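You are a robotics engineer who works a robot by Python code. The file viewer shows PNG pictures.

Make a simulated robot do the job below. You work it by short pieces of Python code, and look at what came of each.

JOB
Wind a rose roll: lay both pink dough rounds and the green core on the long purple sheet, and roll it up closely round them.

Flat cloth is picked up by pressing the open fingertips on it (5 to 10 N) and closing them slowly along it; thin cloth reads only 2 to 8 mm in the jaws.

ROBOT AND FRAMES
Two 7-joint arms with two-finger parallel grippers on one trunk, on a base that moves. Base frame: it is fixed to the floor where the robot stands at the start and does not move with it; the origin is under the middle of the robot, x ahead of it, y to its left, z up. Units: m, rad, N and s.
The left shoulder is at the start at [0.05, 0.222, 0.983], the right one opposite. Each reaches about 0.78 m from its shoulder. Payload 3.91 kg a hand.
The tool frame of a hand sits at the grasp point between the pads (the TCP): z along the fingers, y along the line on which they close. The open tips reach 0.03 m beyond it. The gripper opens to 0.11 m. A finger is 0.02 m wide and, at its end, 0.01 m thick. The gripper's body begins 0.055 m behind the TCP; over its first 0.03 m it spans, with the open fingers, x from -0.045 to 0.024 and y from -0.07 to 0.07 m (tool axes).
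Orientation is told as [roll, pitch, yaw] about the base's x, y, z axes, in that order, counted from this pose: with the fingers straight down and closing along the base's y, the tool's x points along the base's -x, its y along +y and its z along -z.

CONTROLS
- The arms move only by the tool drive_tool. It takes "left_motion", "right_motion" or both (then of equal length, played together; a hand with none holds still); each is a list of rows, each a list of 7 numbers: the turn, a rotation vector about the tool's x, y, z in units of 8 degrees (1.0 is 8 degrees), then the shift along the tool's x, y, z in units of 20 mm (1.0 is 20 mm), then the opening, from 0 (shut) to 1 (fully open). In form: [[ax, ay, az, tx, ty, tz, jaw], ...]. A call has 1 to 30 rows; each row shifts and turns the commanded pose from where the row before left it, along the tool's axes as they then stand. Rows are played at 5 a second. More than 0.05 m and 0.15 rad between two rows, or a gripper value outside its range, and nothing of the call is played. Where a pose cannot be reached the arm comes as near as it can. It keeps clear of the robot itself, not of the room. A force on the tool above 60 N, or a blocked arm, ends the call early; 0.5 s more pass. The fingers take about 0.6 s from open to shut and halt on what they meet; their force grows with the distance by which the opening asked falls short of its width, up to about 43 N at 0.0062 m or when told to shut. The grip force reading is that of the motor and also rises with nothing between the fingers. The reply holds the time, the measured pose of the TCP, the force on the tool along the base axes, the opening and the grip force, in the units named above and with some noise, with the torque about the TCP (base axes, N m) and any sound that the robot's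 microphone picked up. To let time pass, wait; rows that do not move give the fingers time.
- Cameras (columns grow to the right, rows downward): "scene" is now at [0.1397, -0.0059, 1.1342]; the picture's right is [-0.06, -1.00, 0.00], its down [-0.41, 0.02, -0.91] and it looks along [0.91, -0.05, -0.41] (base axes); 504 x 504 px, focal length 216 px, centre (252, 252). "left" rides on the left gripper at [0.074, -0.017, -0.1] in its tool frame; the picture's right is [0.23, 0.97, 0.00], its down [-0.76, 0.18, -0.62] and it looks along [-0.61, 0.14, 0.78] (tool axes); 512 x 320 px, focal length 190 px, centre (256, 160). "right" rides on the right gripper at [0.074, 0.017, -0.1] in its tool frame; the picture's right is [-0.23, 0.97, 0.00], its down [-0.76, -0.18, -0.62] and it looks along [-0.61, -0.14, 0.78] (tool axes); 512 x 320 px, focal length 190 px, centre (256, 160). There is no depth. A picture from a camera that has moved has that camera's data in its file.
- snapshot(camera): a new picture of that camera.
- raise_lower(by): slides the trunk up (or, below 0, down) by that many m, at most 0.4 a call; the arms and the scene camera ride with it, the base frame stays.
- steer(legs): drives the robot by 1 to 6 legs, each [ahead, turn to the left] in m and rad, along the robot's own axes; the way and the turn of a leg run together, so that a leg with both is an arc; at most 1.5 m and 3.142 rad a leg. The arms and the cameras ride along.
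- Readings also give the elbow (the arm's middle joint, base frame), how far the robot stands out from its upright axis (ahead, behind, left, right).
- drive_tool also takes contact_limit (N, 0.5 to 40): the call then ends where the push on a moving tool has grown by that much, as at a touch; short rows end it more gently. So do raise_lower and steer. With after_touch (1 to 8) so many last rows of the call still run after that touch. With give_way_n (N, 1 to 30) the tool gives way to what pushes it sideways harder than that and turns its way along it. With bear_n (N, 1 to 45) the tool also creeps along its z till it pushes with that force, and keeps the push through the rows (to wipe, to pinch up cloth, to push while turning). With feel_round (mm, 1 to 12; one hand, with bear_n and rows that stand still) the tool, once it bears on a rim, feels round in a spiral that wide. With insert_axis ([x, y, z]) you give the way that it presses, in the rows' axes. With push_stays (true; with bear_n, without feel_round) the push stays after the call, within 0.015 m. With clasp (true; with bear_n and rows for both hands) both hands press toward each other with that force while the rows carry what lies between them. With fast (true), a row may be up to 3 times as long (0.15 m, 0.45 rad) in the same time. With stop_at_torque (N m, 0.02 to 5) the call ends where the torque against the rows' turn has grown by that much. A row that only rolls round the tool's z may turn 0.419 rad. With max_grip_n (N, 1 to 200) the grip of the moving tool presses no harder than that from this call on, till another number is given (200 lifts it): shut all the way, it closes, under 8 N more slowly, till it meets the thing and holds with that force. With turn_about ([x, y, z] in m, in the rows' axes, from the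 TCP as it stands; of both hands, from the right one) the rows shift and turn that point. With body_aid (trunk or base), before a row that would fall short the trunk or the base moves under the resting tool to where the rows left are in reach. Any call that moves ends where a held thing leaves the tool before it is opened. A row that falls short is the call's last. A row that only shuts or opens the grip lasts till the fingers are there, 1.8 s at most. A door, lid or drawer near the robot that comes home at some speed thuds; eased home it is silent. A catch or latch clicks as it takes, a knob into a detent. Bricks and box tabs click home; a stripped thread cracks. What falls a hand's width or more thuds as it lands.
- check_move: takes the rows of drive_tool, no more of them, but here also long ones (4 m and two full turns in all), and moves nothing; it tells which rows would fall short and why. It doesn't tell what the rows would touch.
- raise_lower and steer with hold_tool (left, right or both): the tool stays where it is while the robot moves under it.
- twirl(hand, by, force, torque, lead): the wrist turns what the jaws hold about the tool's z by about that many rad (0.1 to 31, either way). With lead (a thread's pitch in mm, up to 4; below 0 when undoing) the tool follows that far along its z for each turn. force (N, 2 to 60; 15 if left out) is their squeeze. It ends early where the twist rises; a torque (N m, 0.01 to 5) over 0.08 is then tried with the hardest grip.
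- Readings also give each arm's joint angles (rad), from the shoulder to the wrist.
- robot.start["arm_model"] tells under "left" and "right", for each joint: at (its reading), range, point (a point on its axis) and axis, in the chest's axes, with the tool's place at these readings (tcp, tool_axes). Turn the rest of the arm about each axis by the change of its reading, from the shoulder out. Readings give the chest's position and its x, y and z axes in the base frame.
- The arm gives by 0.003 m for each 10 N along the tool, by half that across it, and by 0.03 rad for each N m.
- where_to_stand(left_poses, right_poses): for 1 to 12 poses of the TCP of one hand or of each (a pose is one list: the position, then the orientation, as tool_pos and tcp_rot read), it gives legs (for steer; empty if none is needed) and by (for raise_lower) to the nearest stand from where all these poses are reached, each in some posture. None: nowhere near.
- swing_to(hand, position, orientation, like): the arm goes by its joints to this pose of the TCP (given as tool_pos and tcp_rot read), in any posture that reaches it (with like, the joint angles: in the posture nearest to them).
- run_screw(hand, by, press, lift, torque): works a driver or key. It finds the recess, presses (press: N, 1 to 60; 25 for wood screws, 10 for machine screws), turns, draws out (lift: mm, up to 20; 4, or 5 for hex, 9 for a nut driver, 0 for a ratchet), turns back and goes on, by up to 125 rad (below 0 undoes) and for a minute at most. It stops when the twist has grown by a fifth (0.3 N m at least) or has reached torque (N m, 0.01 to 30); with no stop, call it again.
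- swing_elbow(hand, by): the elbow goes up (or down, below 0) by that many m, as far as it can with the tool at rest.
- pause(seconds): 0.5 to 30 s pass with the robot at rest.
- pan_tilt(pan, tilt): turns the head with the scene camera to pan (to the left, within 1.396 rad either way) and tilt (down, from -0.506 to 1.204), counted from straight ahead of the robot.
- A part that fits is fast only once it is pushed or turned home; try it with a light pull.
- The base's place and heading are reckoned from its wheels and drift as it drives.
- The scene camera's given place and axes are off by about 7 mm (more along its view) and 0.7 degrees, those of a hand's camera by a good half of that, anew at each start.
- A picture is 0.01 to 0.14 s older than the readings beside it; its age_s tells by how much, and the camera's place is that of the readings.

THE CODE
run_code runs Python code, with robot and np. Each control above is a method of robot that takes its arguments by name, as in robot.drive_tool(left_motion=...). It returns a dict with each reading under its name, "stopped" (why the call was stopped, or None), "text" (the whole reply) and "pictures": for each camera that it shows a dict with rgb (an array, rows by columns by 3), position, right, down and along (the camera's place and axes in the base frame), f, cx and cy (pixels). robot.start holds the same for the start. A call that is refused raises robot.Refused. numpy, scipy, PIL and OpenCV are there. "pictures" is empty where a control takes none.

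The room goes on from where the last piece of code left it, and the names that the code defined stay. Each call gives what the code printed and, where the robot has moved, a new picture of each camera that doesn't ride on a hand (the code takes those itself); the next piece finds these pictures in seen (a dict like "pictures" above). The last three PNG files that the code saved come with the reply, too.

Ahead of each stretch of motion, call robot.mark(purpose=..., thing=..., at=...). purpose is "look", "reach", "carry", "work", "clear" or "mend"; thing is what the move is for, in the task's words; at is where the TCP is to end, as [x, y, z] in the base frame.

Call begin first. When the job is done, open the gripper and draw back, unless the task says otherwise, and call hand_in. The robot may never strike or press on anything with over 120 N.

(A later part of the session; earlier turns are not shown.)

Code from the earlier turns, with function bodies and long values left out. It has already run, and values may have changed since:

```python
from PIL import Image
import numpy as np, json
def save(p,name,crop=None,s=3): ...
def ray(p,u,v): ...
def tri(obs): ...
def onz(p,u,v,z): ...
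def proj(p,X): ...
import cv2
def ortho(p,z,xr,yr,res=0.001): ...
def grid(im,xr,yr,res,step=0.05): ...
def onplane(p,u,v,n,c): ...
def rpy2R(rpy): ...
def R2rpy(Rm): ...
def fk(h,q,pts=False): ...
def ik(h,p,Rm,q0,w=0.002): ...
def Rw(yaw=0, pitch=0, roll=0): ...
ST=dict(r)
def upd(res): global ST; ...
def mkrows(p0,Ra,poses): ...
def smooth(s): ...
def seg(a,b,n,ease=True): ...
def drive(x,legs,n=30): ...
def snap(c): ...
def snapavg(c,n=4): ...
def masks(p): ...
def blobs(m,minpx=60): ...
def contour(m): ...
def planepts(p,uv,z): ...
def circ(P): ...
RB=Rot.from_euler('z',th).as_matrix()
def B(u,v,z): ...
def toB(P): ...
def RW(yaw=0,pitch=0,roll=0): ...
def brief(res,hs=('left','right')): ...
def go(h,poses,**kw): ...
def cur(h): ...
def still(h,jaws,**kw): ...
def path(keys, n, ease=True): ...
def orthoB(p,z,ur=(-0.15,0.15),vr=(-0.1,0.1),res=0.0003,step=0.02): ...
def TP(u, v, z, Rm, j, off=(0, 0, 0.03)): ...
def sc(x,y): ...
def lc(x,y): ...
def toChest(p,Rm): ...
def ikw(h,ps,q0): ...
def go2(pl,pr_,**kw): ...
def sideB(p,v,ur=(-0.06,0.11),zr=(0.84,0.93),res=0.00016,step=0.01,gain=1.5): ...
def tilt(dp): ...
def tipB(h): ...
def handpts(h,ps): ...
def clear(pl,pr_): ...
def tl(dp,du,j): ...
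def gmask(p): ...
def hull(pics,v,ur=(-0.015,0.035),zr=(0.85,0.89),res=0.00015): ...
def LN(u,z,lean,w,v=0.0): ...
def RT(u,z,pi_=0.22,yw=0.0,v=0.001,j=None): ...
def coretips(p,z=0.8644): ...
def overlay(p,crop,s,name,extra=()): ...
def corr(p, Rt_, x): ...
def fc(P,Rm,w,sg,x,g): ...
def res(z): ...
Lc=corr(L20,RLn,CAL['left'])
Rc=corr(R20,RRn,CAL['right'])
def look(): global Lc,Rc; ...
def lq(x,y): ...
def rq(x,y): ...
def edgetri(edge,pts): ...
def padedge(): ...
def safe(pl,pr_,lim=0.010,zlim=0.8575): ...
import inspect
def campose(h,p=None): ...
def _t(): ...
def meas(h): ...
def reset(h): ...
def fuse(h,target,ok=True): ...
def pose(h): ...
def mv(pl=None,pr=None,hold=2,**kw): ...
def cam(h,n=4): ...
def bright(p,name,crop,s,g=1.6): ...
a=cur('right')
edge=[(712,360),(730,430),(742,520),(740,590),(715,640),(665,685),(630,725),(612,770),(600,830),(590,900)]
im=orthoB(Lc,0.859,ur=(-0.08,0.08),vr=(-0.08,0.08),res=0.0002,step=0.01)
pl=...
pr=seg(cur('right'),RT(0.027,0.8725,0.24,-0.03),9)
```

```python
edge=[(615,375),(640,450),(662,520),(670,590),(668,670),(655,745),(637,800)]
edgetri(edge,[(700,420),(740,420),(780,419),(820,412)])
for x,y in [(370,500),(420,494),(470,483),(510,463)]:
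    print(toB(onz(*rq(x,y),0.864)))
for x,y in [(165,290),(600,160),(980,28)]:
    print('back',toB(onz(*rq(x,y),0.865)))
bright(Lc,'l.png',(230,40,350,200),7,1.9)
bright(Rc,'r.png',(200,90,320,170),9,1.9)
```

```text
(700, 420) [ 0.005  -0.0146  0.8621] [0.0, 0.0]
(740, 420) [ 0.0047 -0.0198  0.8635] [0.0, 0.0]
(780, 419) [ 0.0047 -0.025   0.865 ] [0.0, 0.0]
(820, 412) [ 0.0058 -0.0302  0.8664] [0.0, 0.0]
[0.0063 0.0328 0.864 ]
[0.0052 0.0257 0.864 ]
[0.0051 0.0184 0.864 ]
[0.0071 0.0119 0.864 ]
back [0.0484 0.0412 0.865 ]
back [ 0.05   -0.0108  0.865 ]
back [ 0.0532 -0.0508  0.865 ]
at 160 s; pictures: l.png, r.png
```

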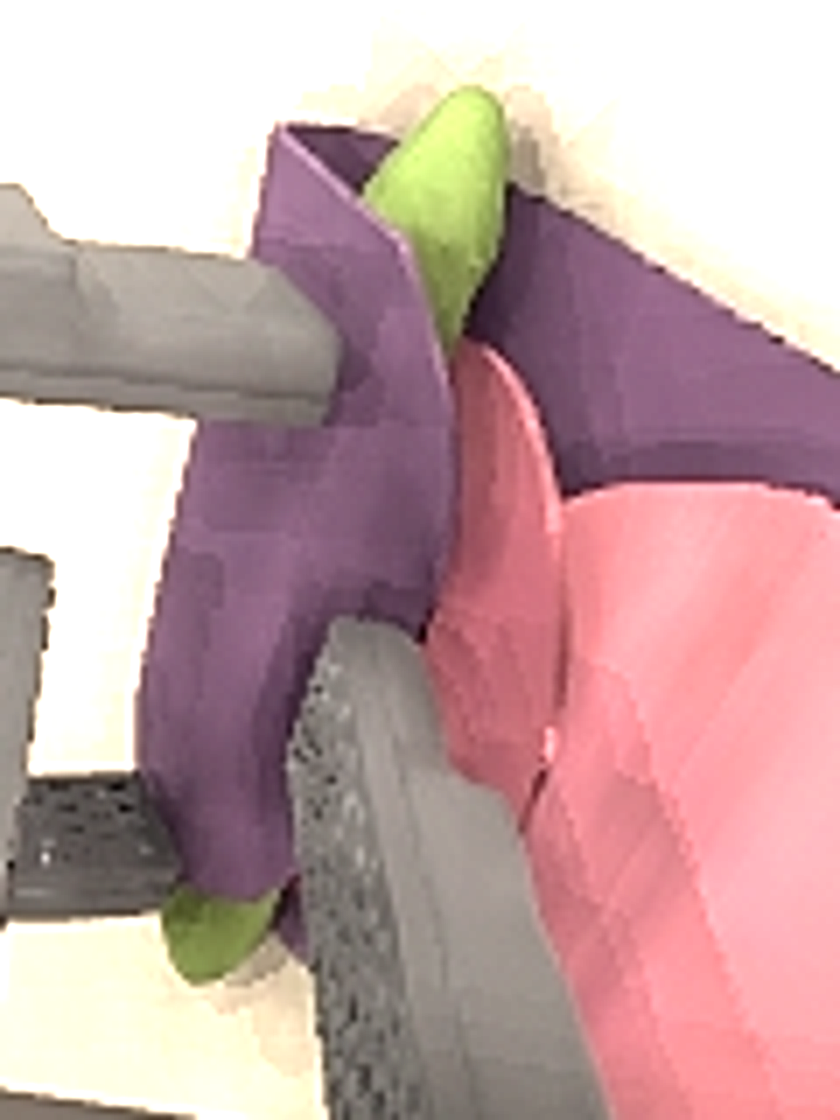

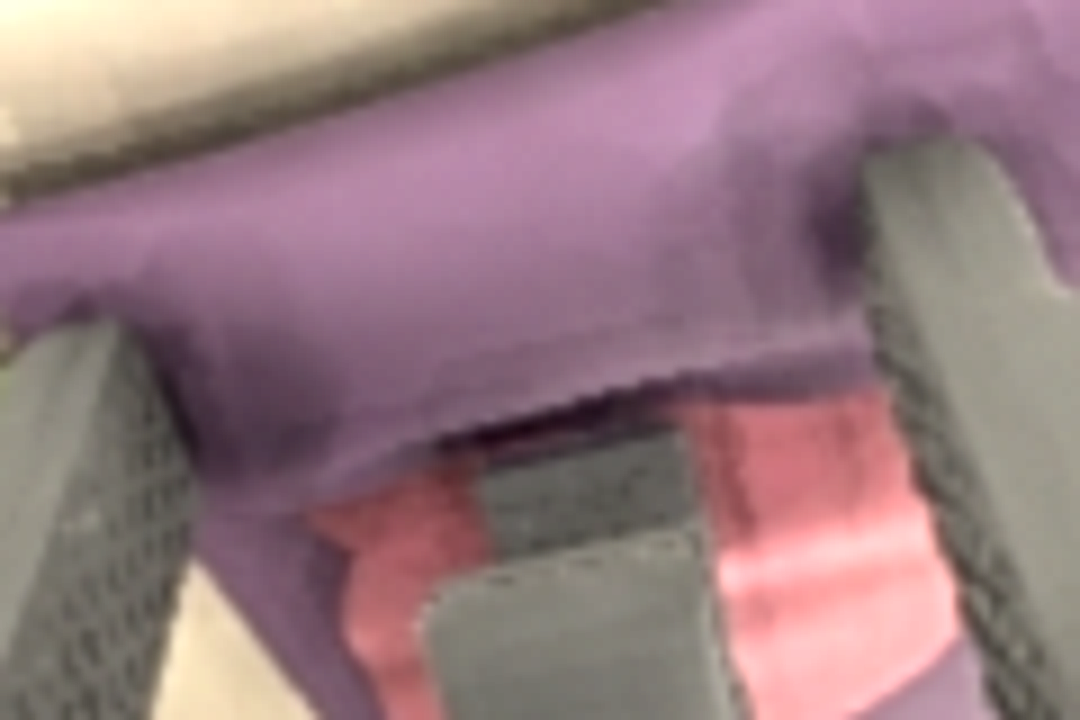

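```python
def RE(u,z,pi_=0.22,w=0.04,yw=0.0,v=0.0):  # right hand by the near-bottom edge of its fingertips
    return TP(u,v,z,RW(np.pi+yw,pi_),w/0.11,off=(-0.009,0,0.03))
def redge():
    P,Rm=pose('right');return toB(P+Rm@np.array([-0.009,0,0.03]))
print(redge())
for pi_ in (0.1,0.15,0.2,0.25,0.3):
    print(pi_,robot.check_move(right_motion=mkrows(*pose('right'),[RE(0.057,0.861,pi_)]))['text'][:100])
for lean,w in((1.0,0.03),(1.0,0.04),(1.05,0.04)):
  for pi_ in(0.2,0.3,0.36):
    print(lean,w,pi_,[clear(LN(0.015,0.8693,lean,w),RE(u,z,pi_))[0] for u,z in((0.04,0.862),(0.03,0.879),(0.018,0.884),(0.008,0.883),(0.0,0.88))],clear(LN(0.015,0.8693,lean,w),RE(0.04,0.87,pi_))[2])
```

```text
[0.0183 0.0014 0.8743]
0.1 every row is in reach
0.15 every row is in reach
0.2 every row is in reach
0.25 every row is in reach
0.3 every row is in reach
1.0 0.03 0.2 [0.0131, 0.0101, 0.0086, 0.0036, 0.0012] 0.8609
1.0 0.03 0.3 [0.016, 0.01, 0.0101, 0.008, 0.0059] 0.8609
1.0 0.03 0.36 [0.0178, 0.01, 0.01, 0.0082, 0.0082] 0.8609
1.0 0.04 0.2 [0.0112, 0.0101, 0.0082, 0.0028, 0.0012] 0.8609
1.0 0.04 0.3 [0.0141, 0.01, 0.0093, 0.008, 0.0046] 0.8609
1.0 0.04 0.36 [0.0161, 0.01, 0.01, 0.008, 0.008] 0.8609
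1.05 0.04 0.2 [0.0123, 0.01, 0.0086, 0.0068, 0.0012] 0.8606
1.05 0.04 0.3 [0.0158, 0.01, 0.01, 0.008, 0.008] 0.8606
1.05 0.04 0.36 [0.0182, 0.01, 0.01, 0.0081, 0.0081] 0.8606
at 160 s; pictures: scene
```

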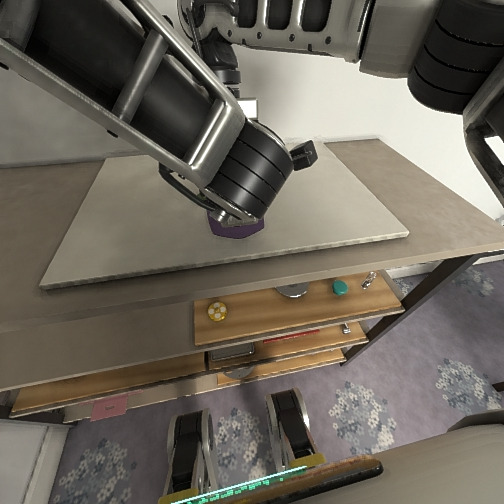

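```python
pl=path([cur('left'),LN(0.0125,0.870,1.0,0.03),LN(0.0155,0.8693,1.01,0.03)],4)
a=cur('right')
robot.mark(purpose='work',thing='purple sheet: turn the packet over its tucked end',at=[float(x) for x in RE(0.057,0.861,0.2)[0]])
pr=[a]*3+path([a,RE(0.024,0.884,0.24,0.0602,-0.02),RE(0.042,0.886,0.22,0.05,-0.01),RE(0.057,0.875,0.2,0.04),RE(0.058,0.862,0.2,0.04)],11)
# opening in two clear steps
pr=[(p,R_,(0.0602 if i<6 else 0.05 if i<8 else 0.04)/0.11) for i,(p,R_,j) in enumerate(pr)]
pl+=[pl[-1]]*(len(pr)-len(pl))
safe(pl,pr,lim=0.009,zlim=0.857)
r=mv(pl,pr,hold=2)
print(redge())
look()
```

```text
clearance 0.0148 lowest 0.8582 every row is in reach
t 163.7 stopped None
left residual [0.0006 0.0003 0.0008]
left F [-0.32  0.5   1.23] w 0.0293
right residual [-0.0002  0.     -0.001 ]
right F [ 0.08 -0.14  0.23] w 0.0397
pad edge [0.0158 0.0001 0.8698] tipL [0.0237 0.0001 0.8822] tipR [ 0.0667 -0.      0.8599]
[ 0.0579 -0.      0.8617]
tips L [array([ 0.0253, -0.0596]), array([0.027 , 0.0617])] R [array([ 0.0205, -0.0619])]
at 164 s; pictures: scene, a.png, b.png
```

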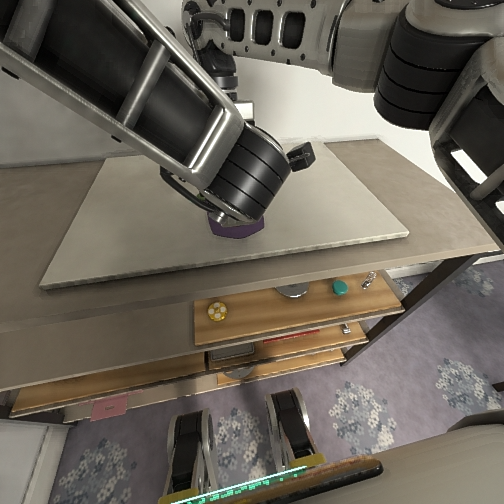

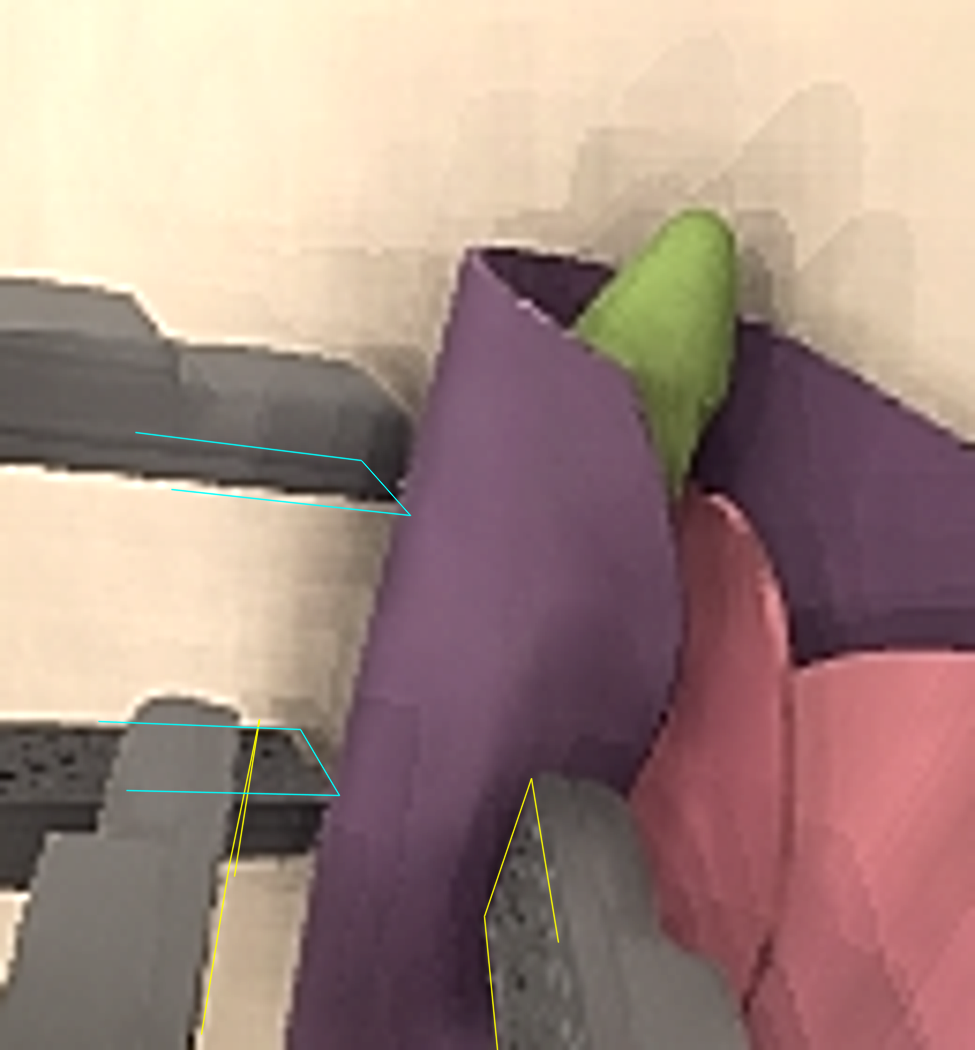

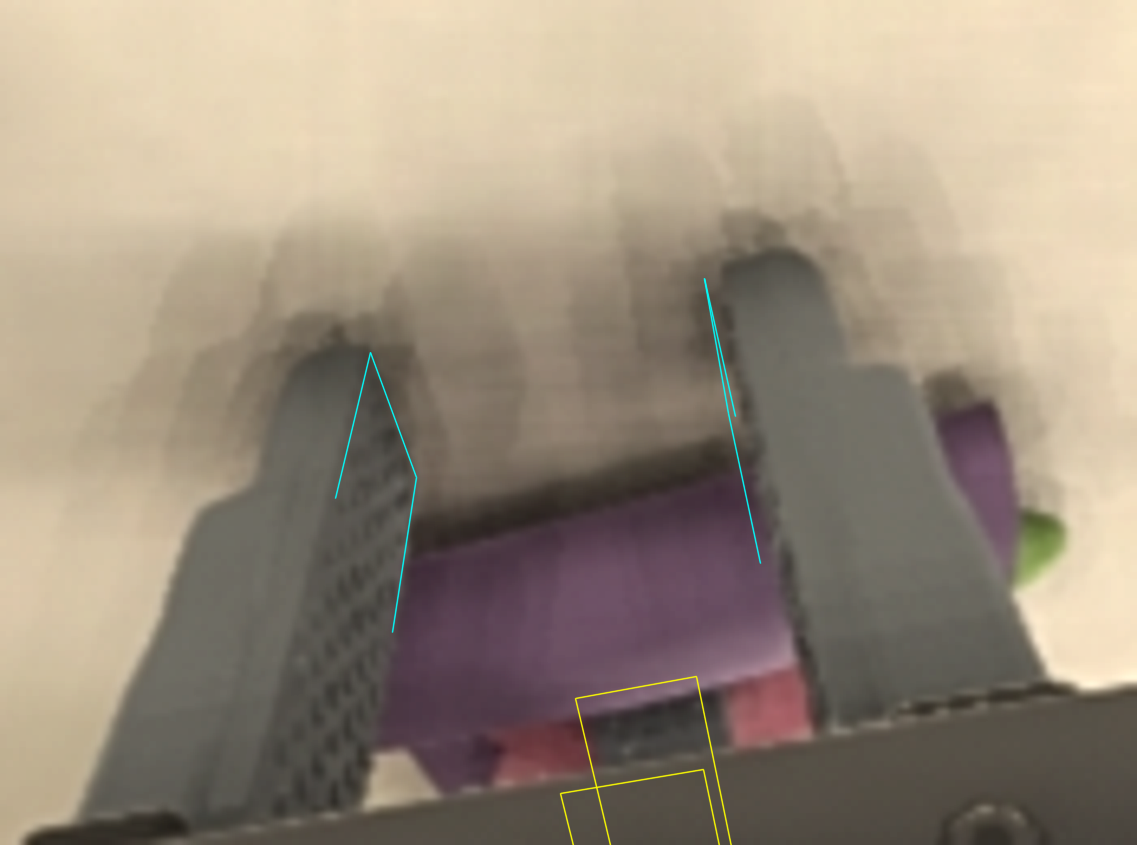

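```python
pr=path([cur('right'),RE(0.048,0.8615,0.22),RE(0.042,0.863,0.25),RE(0.0375,0.869,0.28)],9)
pl=[cur('left')]*len(pr)
safe(pl,pr,lim=0.007,zlim=0.8565)
r=mv(None,pr,hold=2)
print(redge())
look()
```

```text
clearance 0.0123 lowest 0.8574 every row is in reach
t 166.0 stopped None
left residual [0.0004 0.0002 0.0005]
left F [-0.6   0.22  0.93] w 0.0293
right residual [-0.0003 -0.0003  0.0001]
right F [ 0.26 -0.22  0.03] w 0.0397
pad edge [0.0159 0.0002 0.87  ] tipL [0.0238 0.0002 0.8824] tipR [ 0.0461 -0.      0.8665]
[ 0.0374 -0.      0.869 ]
tips L [array([ 0.0245, -0.0595]), array([0.0277, 0.0628])] R [array([ 0.0217, -0.0615])]
at 166 s; pictures: scene, a.png, b.png
```

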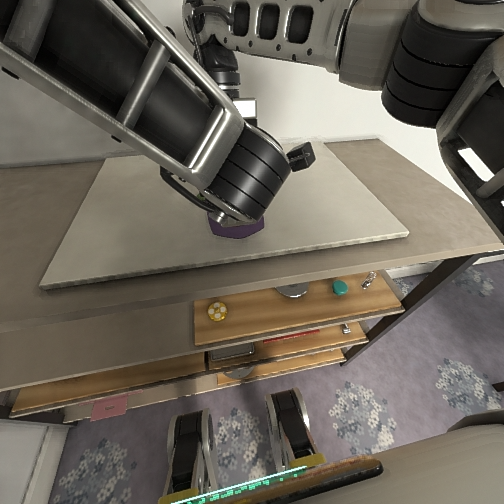

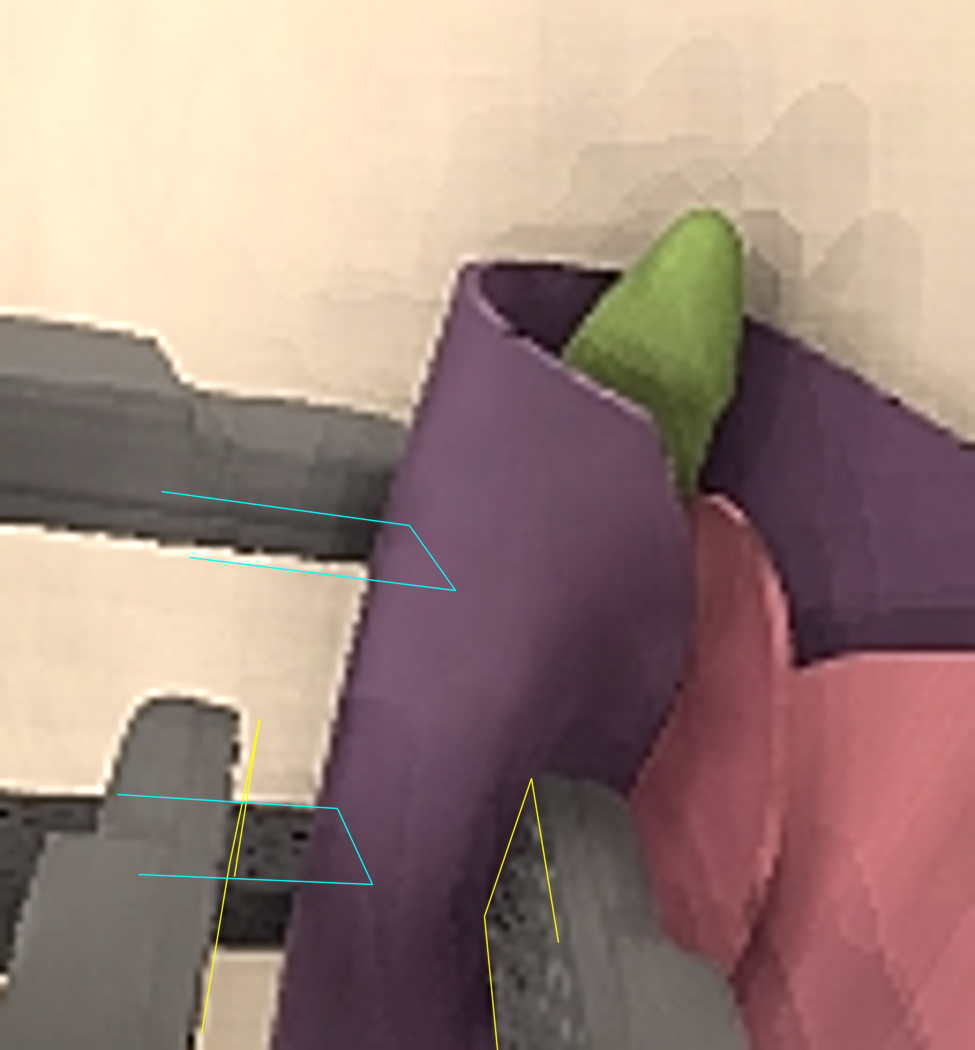

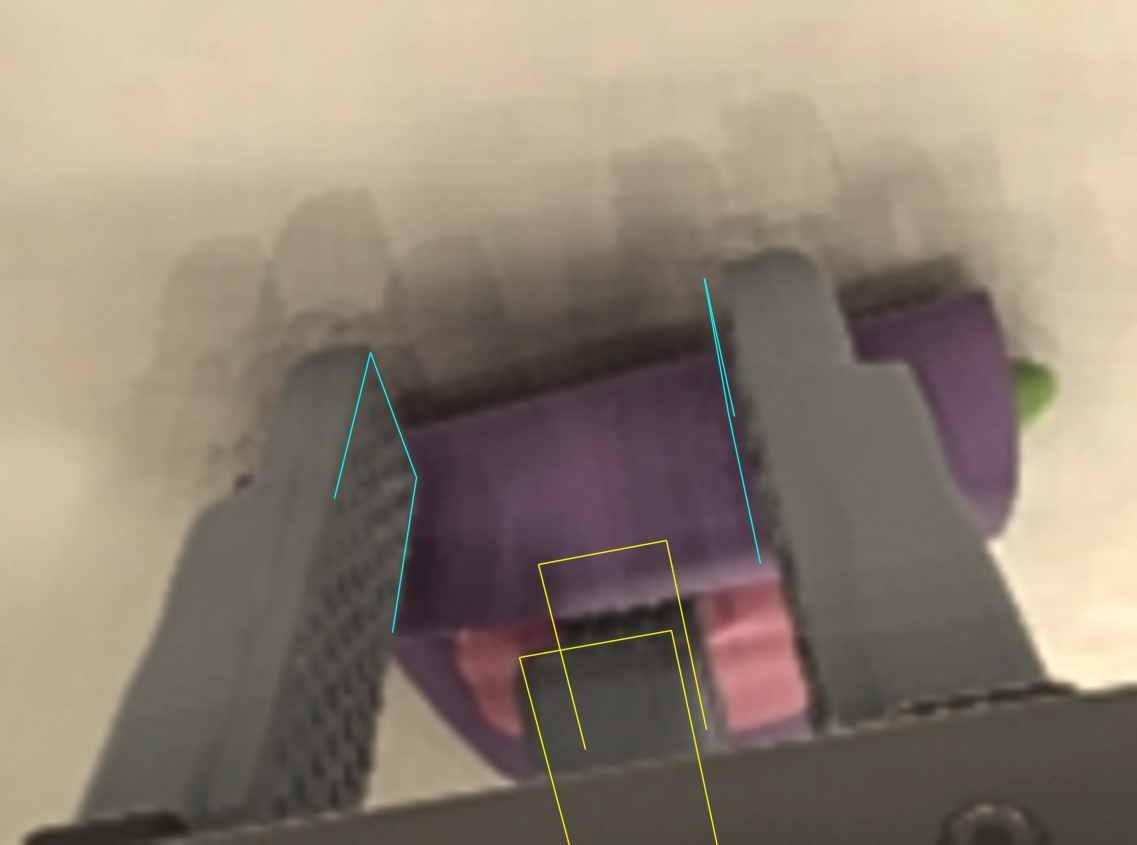

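```python
def ray(q):
    p,x,y=q;d=np.array(p['along'])+np.array(p['right'])*(x-p['cx'])/p['f']+np.array(p['down'])*(y-p['cy'])/p['f']
    return toB(p['position']),d@RB
def section(qs,name='c.png',ur=(-0.05,0.07),zr=(0.85,0.91),res=0.000125,pts=()):
    W=int((ur[1]-ur[0])/res);H=int((zr[1]-zr[0])/res);im=np.full((H,W,3),255,np.uint8)
    px=lambda u,z:(int(round((u-ur[0])/res)),int(round((zr[1]-z)/res)))
    for u in np.arange(np.ceil(ur[0]/0.01)*0.01,ur[1],0.01):
        cv2.line(im,px(u,zr[0]),px(u,zr[1]),(225,225,225),1);cv2.putText(im,f'{u:.2f}',(px(u,0)[0]-15,12),0,0.4,(0,0,0),1)
    for z in np.arange(0.85,zr[1],0.01):
        cv2.line(im,px(ur[0],z),px(ur[1],z),(225,225,225),1);cv2.putText(im,f'{z:.2f}',(2,px(0,z)[1]-2),0,0.4,(0,0,0),1)
    cv2.line(im,px(ur[0],0.8545),px(ur[1],0.8545),(120,80,0),2)
    for q,col in qs:
        o,d=ray(q);a=o+d*(zr[1]-o[2])/d[2];b=o+d*(zr[0]-o[2])/d[2]
        cv2.line(im,px(a[0],a[2]),px(b[0],b[2]),col,1,cv2.LINE_AA)
        m=o+d*(0.87-o[2])/d[2];cv2.putText(im,f'v{m[1]:.3f}',px((0.8*a+0.2*b)[0],(0.8*a+0.2*b)[2]),0,0.4,col,1)
    P,Rm=pose('left');w=ST['left_width']
    for sg in(-1,1):
        c=[toB(P+Rm@np.array([0,sg*y,z])) for y,z in((w/2,-0.01),(w/2,0.03),(w/2+0.005,0.03),(w/2+0.009,0.025),(w/2+0.01,-0.01))]
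        for a,b in zip(c[:-1],c[1:]): cv2.line(im,px(a[0],a[2]),px(b[0],b[2]),(200,160,0),2)
    P,Rm=pose('right')
    c=[toB(P+Rm@np.array([x,0,z])) for x,z in((-0.01,-0.01),(-0.009,0.03),(0.009,0.03),(0.01,-0.01))]
    for a,b in zip(c[:-1],c[1:]): cv2.line(im,px(a[0],a[2]),px(b[0],b[2]),(0,160,200),2)
    for (u,z) in pts: cv2.circle(im,px(u,z),4,(0,150,0),-1)
    Image.fromarray(im).save(name)
section([(lq(350,670),(255,0,0)),(lq(310,870),(255,0,0)),(rq(560,392),(0,0,255)),(rq(620,610),(0,0,255)),(rq(740,585),(0,0,255)),(lq(660,745),(200,0,200)),(lq(695,620),(200,0,200))])
bright(Lc,'l.png',(230,40,350,200),7,1.9)
```

```text
at 166 s; pictures: c.png, l.png
```

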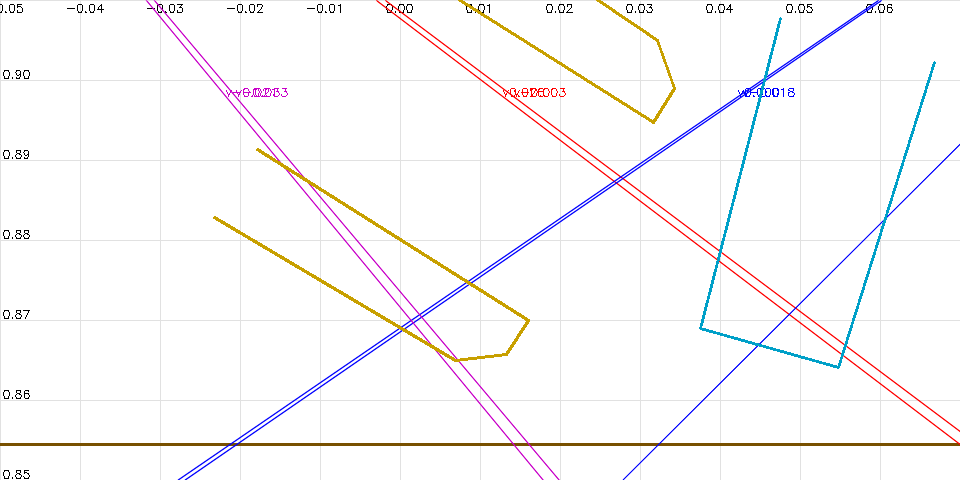

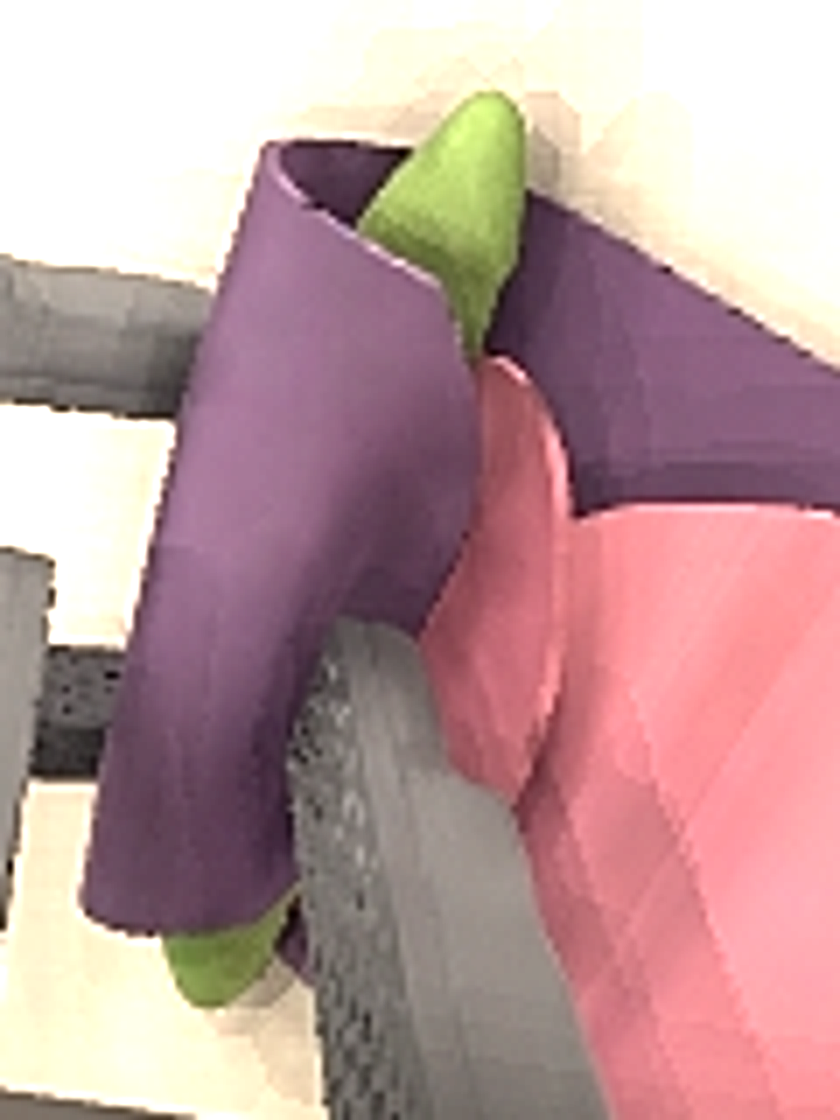

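```python
pr=path([cur('right'),RE(0.0345,0.8665,0.29),RE(0.031,0.8675,0.30),RE(0.028,0.871,0.31)],6)
pl=[cur('left')]*len(pr)
safe(pl,pr,lim=0.007,zlim=0.8565)
r=mv(None,pr,hold=2)
print(redge())
look()
```

```text
clearance 0.0099 lowest 0.8611 every row is in reach
t 167.7 stopped None
left residual [-0.      0.0001  0.0004]
left F [-0.96  0.25  1.03] w 0.0293
right residual [ 0.0004  0.0004 -0.0002]
right F [ 1.22 -0.19  0.6 ] w 0.04
pad edge [0.0159 0.0002 0.8701] tipL [0.0237 0.0002 0.8825] tipR [0.0367 0.0001 0.8682]
[0.0281 0.0002 0.8709]
Traceback (most recent call last):
  File "code68", line 15, in look
    print('tips L',coretips(Lc,0.862),'R',coretips(Rc,0.862))
                   ~~~~~~~~^^^^^^^^^^
  File "code65", line 5, in coretips
    yy,xx=np.nonzero(b);P=toB(planepts(p,np.c_[xx+.5,yy+.5],z))
                              ~~~~~~~~^^^^^^^^^^^^^^^^^^^^^^^^
  File "code13", line 14, in planepts
    def planepts(p,uv,z): return np.array([onz(p,u,v,z) for u,v in uv])
                                           ~~~^^^^^^^^^
  File "code2", line 14, in onz
    o,d=ray(p,u,v);return o+d*(z-o[2])/d[2]
        ~~~^^^^^^^
TypeError: ray() takes 1 positional argument but 3 were given
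at 168 s; pictures: scene, a.png, b.png
```

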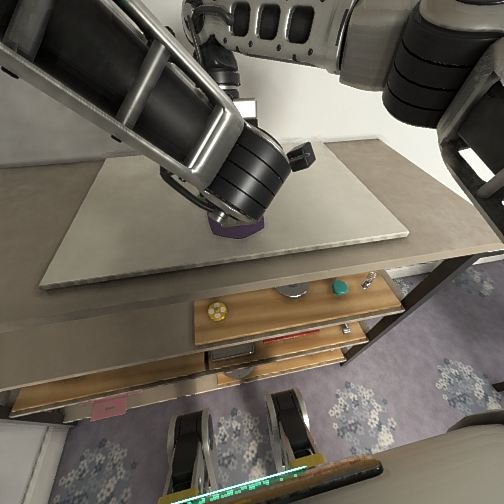

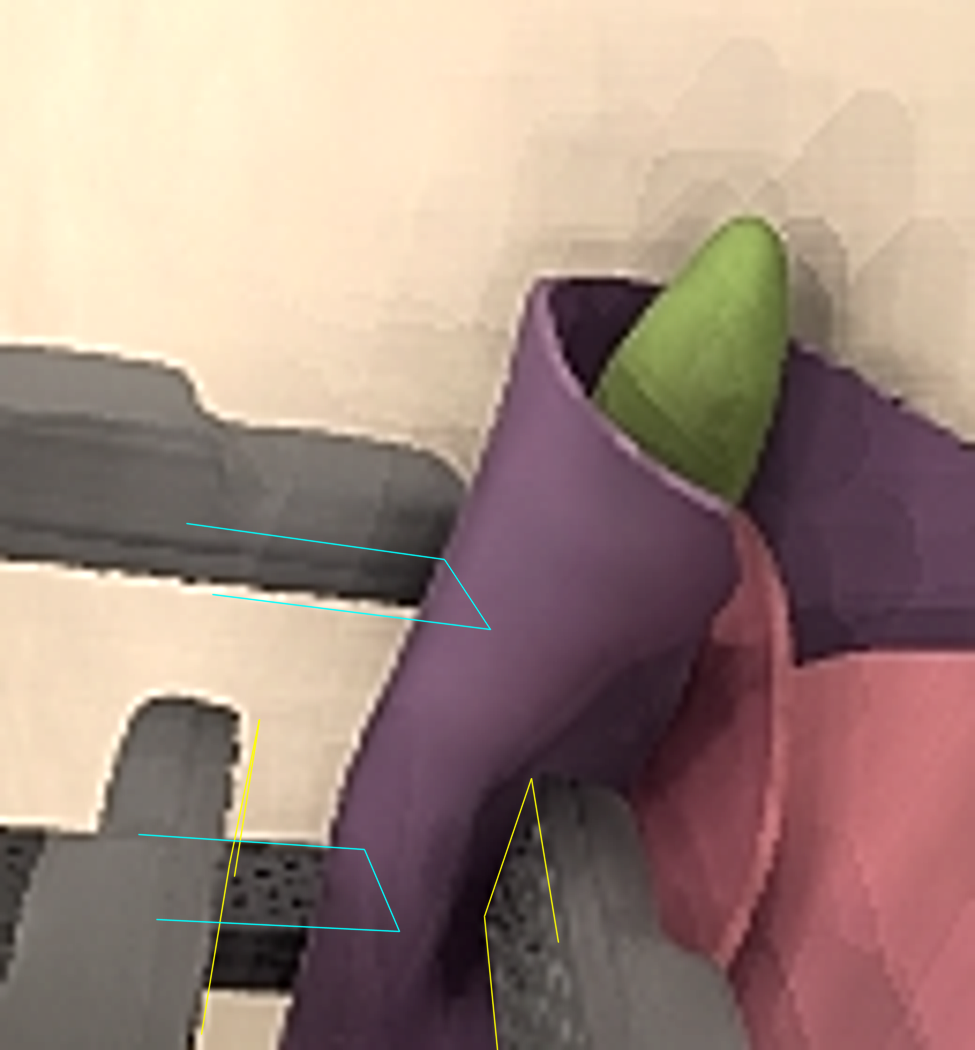

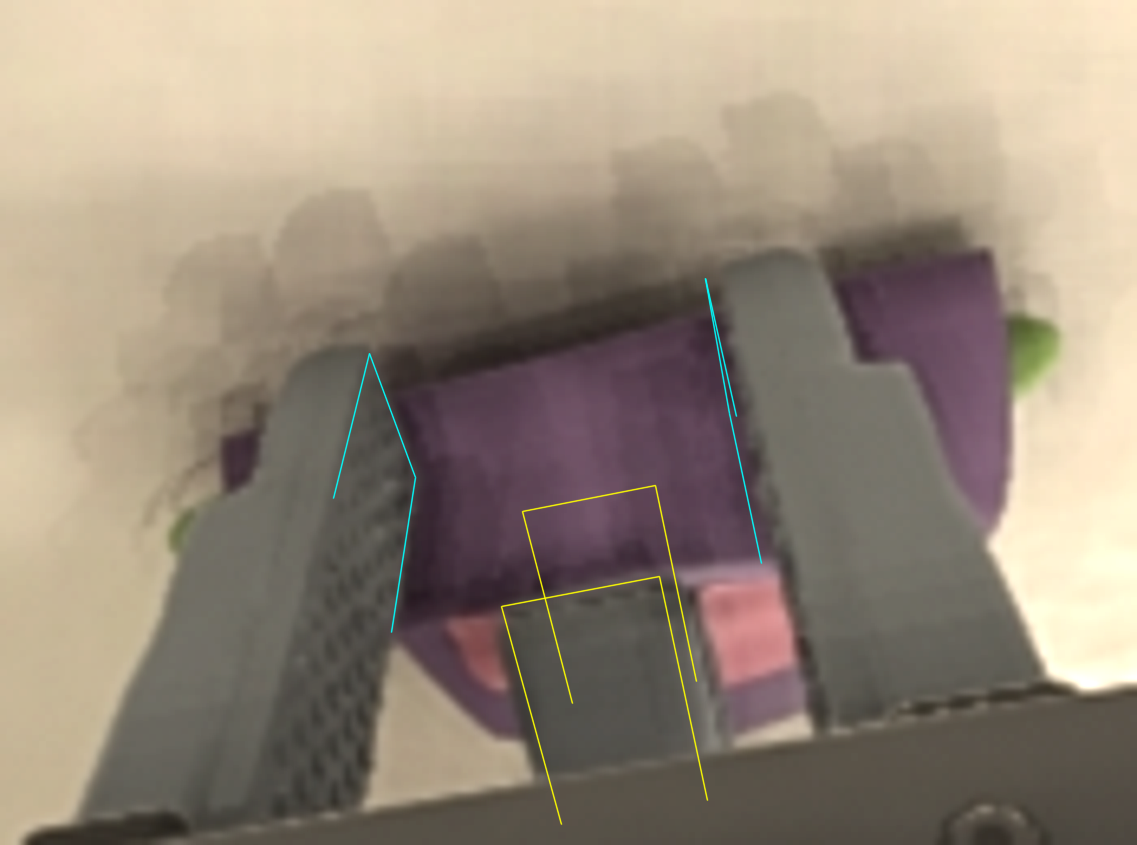

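```python
def ray(p,u,v):
    d=np.array(p['along'],float)+np.array(p['right'])*(u-p['cx'])/p['f']+np.array(p['down'])*(v-p['cy'])/p['f']
    return np.array(p['position'],float),d/np.linalg.norm(d)
def rayB(q):
    o,d=ray(*q);return toB(o),d@RB
exec(inspect.getsource(section).replace('o,d=ray(q)','o,d=rayB(q)'))
print('tips L',coretips(Lc,0.862),'R',coretips(Rc,0.862))
print(toB(tri([lq(748,217),rq(1060,345)])[0]))
section([(lq(345,790),(255,0,0)),(lq(305,950),(255,0,0)),(rq(550,358),(0,0,255)),(rq(620,588),(0,0,255)),(rq(740,580),(0,0,255)),(lq(660,745),(200,0,200)),(lq(695,670),(200,0,200)),(lq(740,570),(0,150,0)),(lq(480,810),(0,150,0))])
bright(Lc,'l.png',(230,40,350,200),7,1.9)
```

```text
tips L [array([ 0.0195, -0.0599]), array([0.0224, 0.0651])] R [array([ 0.0166, -0.062 ])]
[ 0.0195 -0.0623  0.8636]
at 168 s; pictures: c.png, l.png
```

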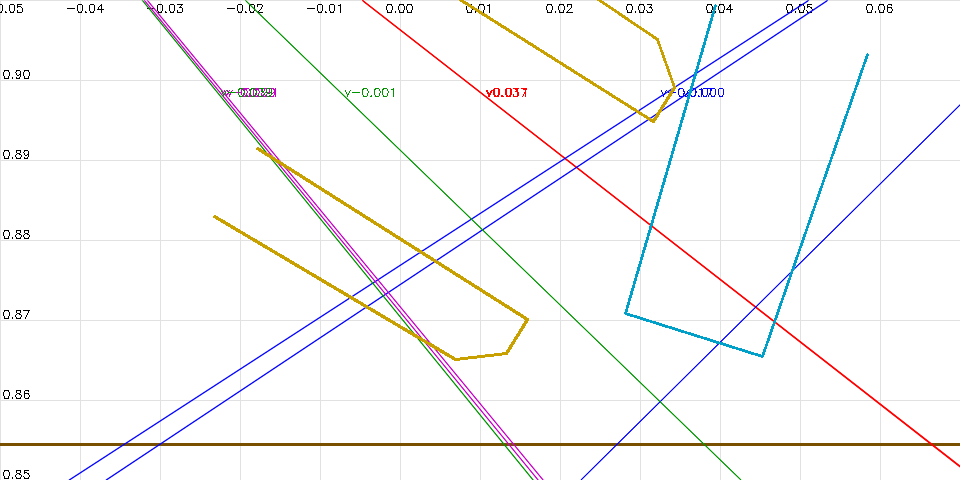

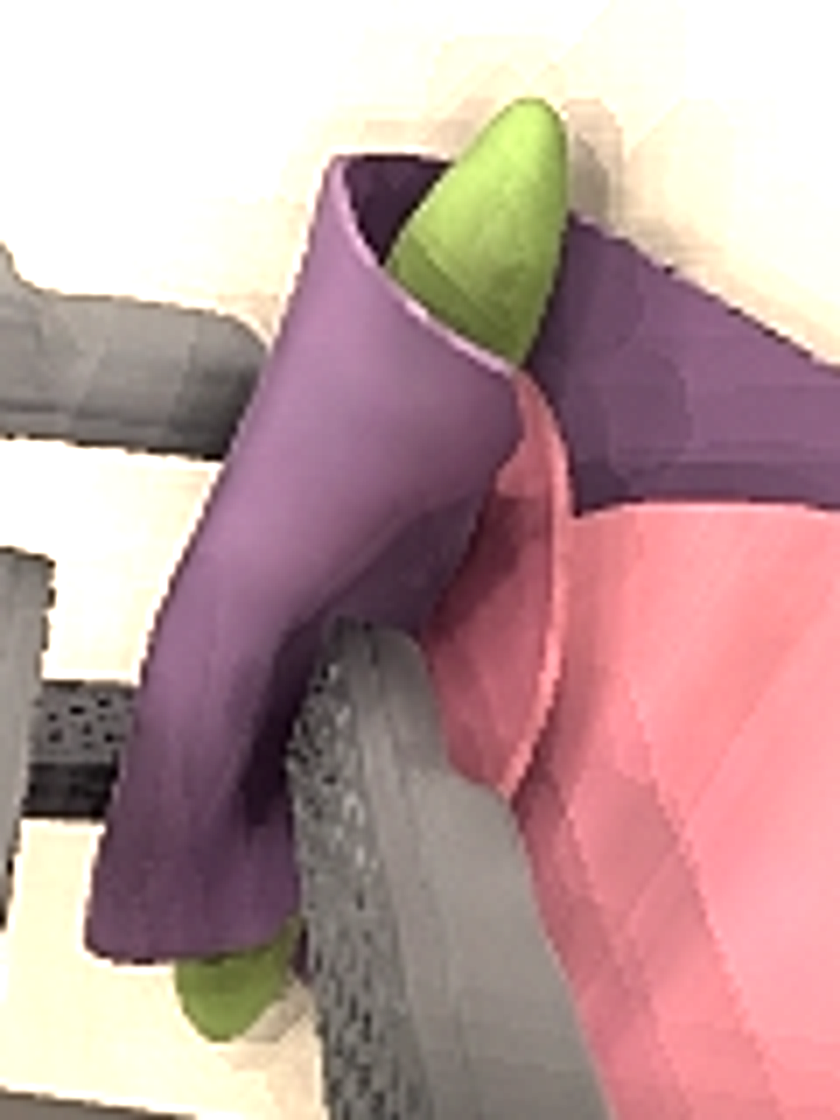

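```python
pr=path([cur('right'),RE(0.024,0.8735,0.31),RE(0.0185,0.8765,0.32)],6)
pl=path([cur('left'),LN(0.014,0.871,1.01,0.03),LN(0.009,0.8702,1.02,0.03)],6)
safe(pl,pr,lim=0.007,zlim=0.8565)
r=mv(pl,pr,hold=2)
print(redge())
look()
```

```text
clearance 0.01 lowest 0.8617 every row is in reach
t 169.4 stopped None
left residual [-0.0002 -0.0003 -0.0013]
left F [-0.23  0.01  0.42] w 0.0293
right residual [ 0.0011 -0.0014 -0.    ]
right F [1.61 0.26 0.37] w 0.04
pad edge [ 0.0092 -0.0001  0.8701] tipL [ 0.0168 -0.0001  0.8826] tipR [ 0.0274 -0.0004  0.8736]
[ 0.0189 -0.0004  0.8765]
tips L [array([ 0.016 , -0.0606]), array([0.0174, 0.0682])] R [array([ 0.0119, -0.0627]), array([0.0038, 0.0626])]
at 169 s; pictures: scene, a.png, b.png
```

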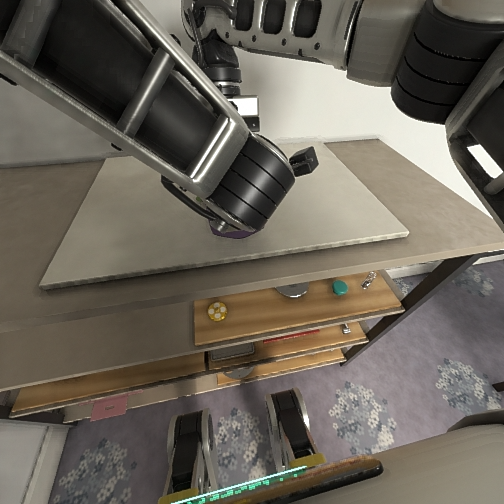

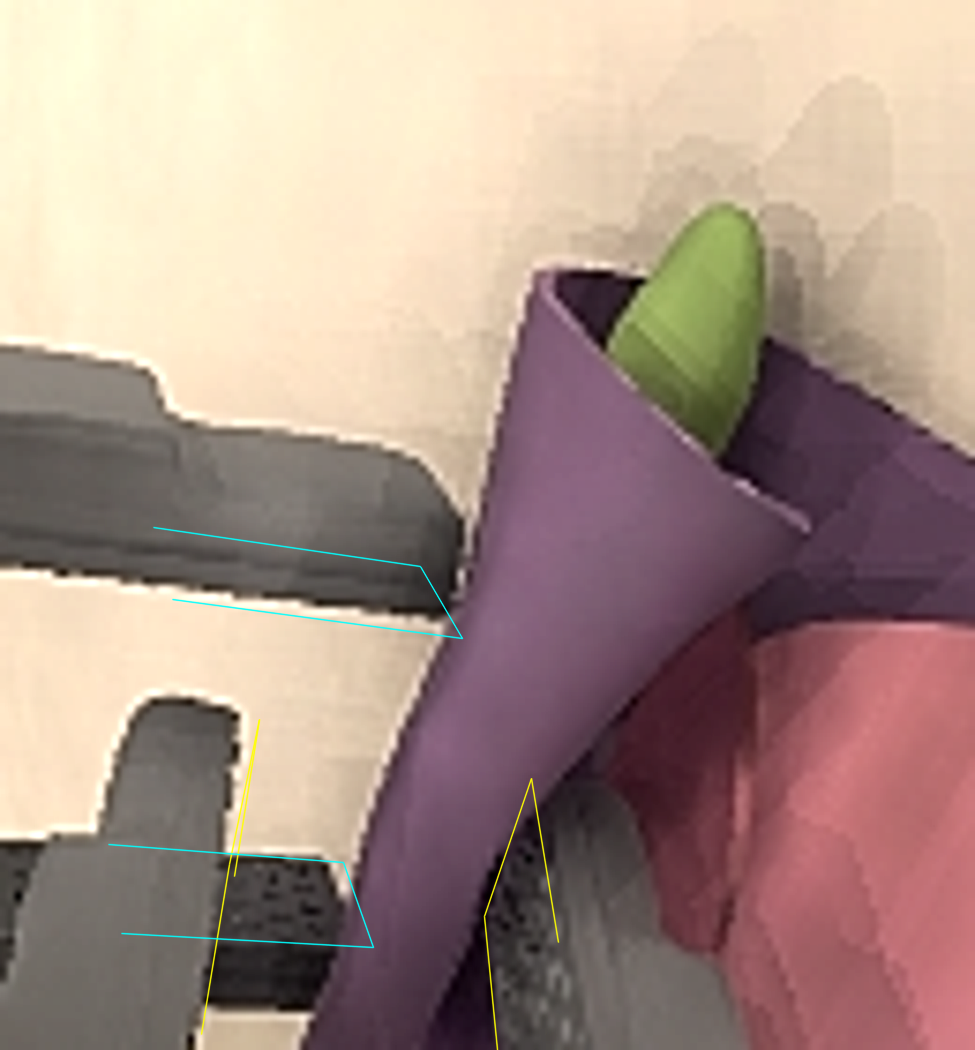

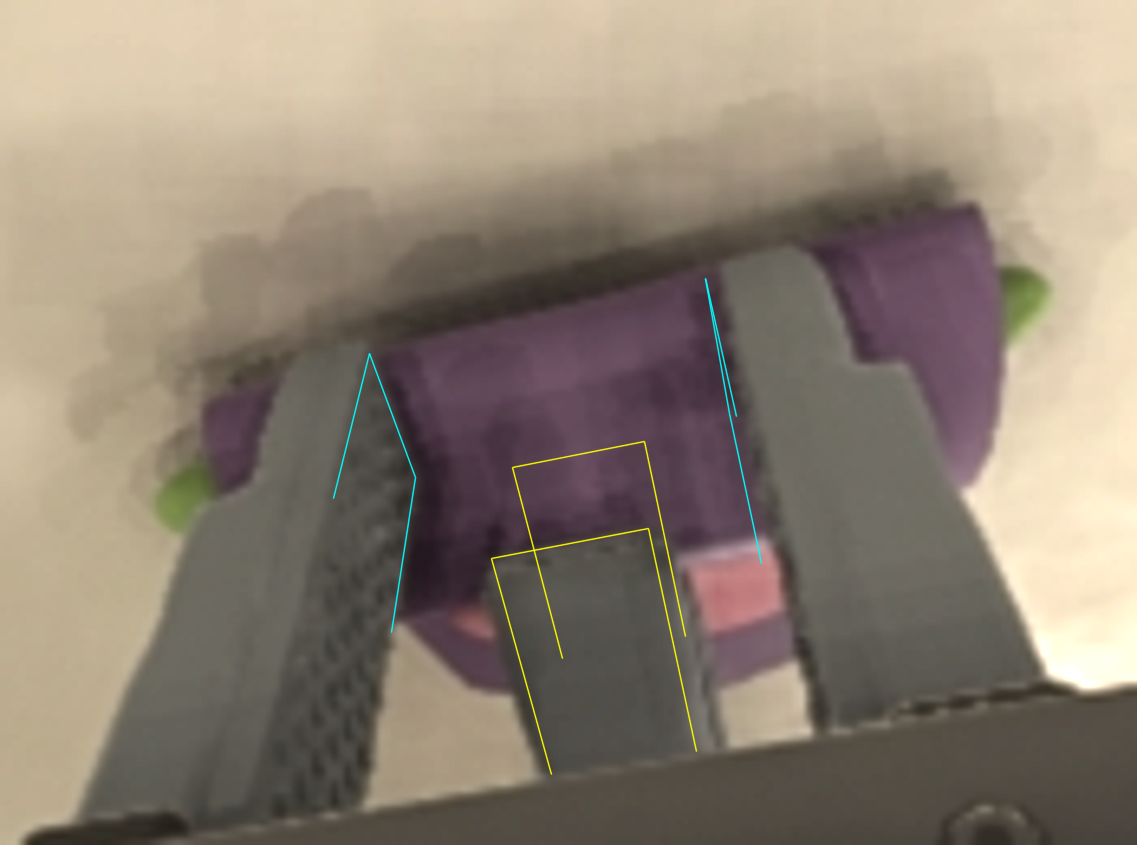

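```python
def onv(q,v):
    o,d=rayB(q);return (o+d*(v-o[1])/d[1]).round(4)
for v in(-0.038,-0.042,-0.046): print(v,onv(lq(808,527),v))
print(toB(tri([lq(808,527),rq(965,487)])[0]),tri([lq(808,527),rq(965,487)])[1])
for x,y in[(540,272),(560,310),(610,365),(700,445)]: print((x,y),onv(lq(x,y),-0.049),onv(lq(x,y),-0.046))
section([(lq(385,790),(255,0,0)),(lq(335,960),(255,0,0)),(rq(550,312),(0,0,255)),(rq(720,550),(0,0,255)),(rq(450,608),(0,0,255)),(lq(610,760),(200,0,200)),(lq(530,820),(0,150,0)),(lq(470,930),(0,150,0))])
bright(Lc,'l.png',(230,40,350,200),7,2.2)
```

```text
-0.038 [ 0.0066 -0.038   0.8469]
-0.042 [-0.0033 -0.042   0.8594]
-0.046 [-0.0131 -0.046   0.8719]
[-0.013  -0.0488  0.8725] [0.0027, 0.0027]
(540, 272) [ 0.0486 -0.049   0.8551] [ 0.0635 -0.046   0.8429]
(560, 310) [ 0.0329 -0.049   0.8642] [ 0.0461 -0.046   0.8529]
(610, 365) [ 0.0153 -0.049   0.8716] [ 0.0266 -0.046   0.8612]
(700, 445) [-0.0045 -0.049   0.8779] [ 0.0046 -0.046   0.8682]
at 169 s; pictures: c.png, l.png
```

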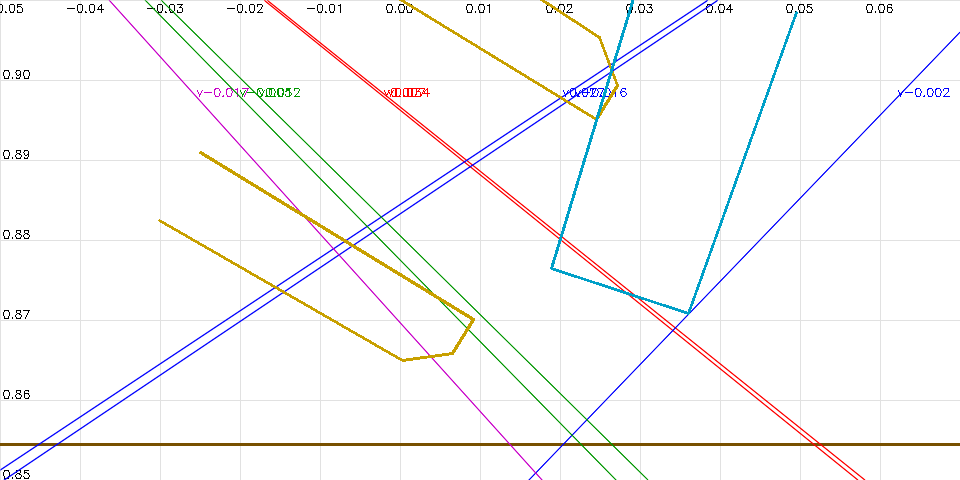

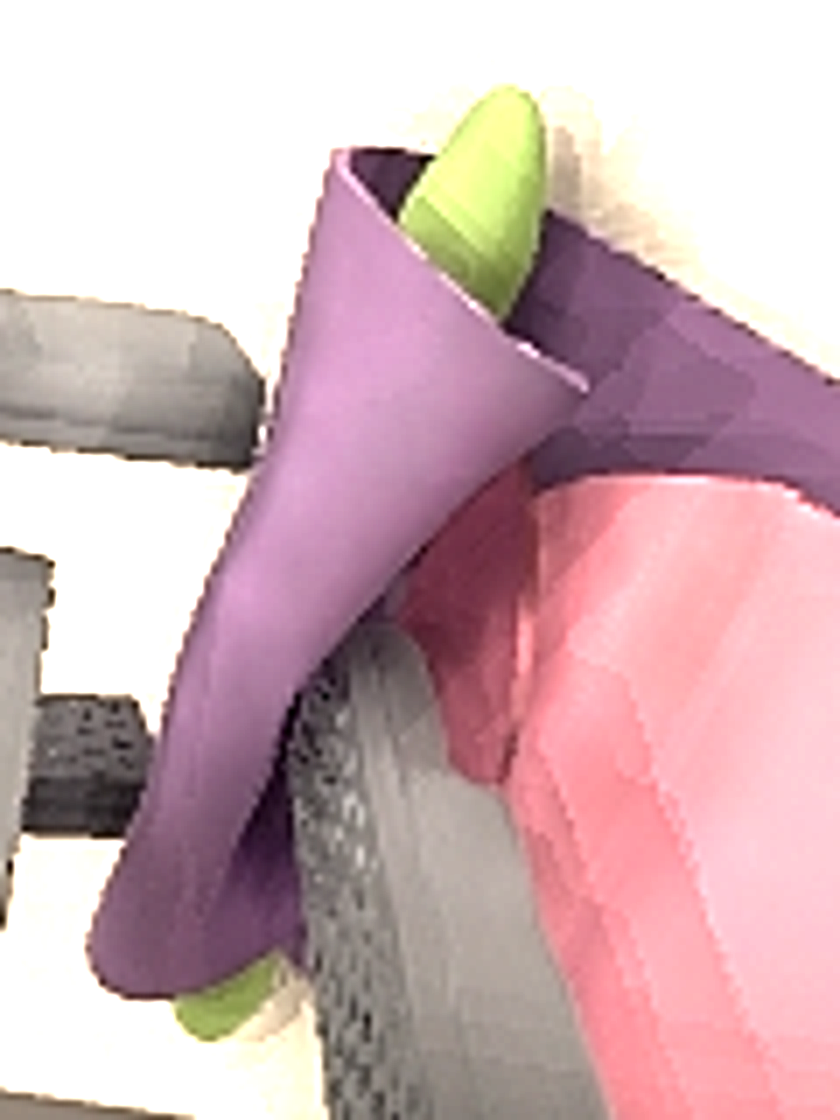

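```python
pr=path([cur('right'),RE(0.013,0.8782,0.325),RE(0.007,0.879,0.33)],6)
pl=path([cur('left'),LN(0.0065,0.8694,1.02,0.03),LN(0.003,0.869,1.02,0.03)],6)
safe(pl,pr,lim=0.007,zlim=0.8565)
r=mv(pl,pr,hold=2)
print(redge())
look()
bright(Lc,'l.png',(230,40,370,200),6,2.0)
```

```text
clearance 0.0098 lowest 0.8605 every row is in reach
t 171.1 stopped None
left residual [-0.0003 -0.0011 -0.0002]
left F [-0.73 -0.22  0.49] w 0.03
right residual [-0.0005 -0.0004  0.0003]
right F [ 1.27 -0.77  0.8 ] w 0.04
pad edge [ 0.0029 -0.0003  0.869 ] tipL [ 0.0108 -0.0003  0.8818] tipR [ 0.0154 -0.0001  0.8762]
[ 0.0069 -0.0001  0.8791]
tips L [array([ 0.0078, -0.0605])] R [array([ 0.0031, -0.0627]), array([-0.0011,  0.0602])]
at 171 s; pictures: scene, a.png, b.png, l.png
```

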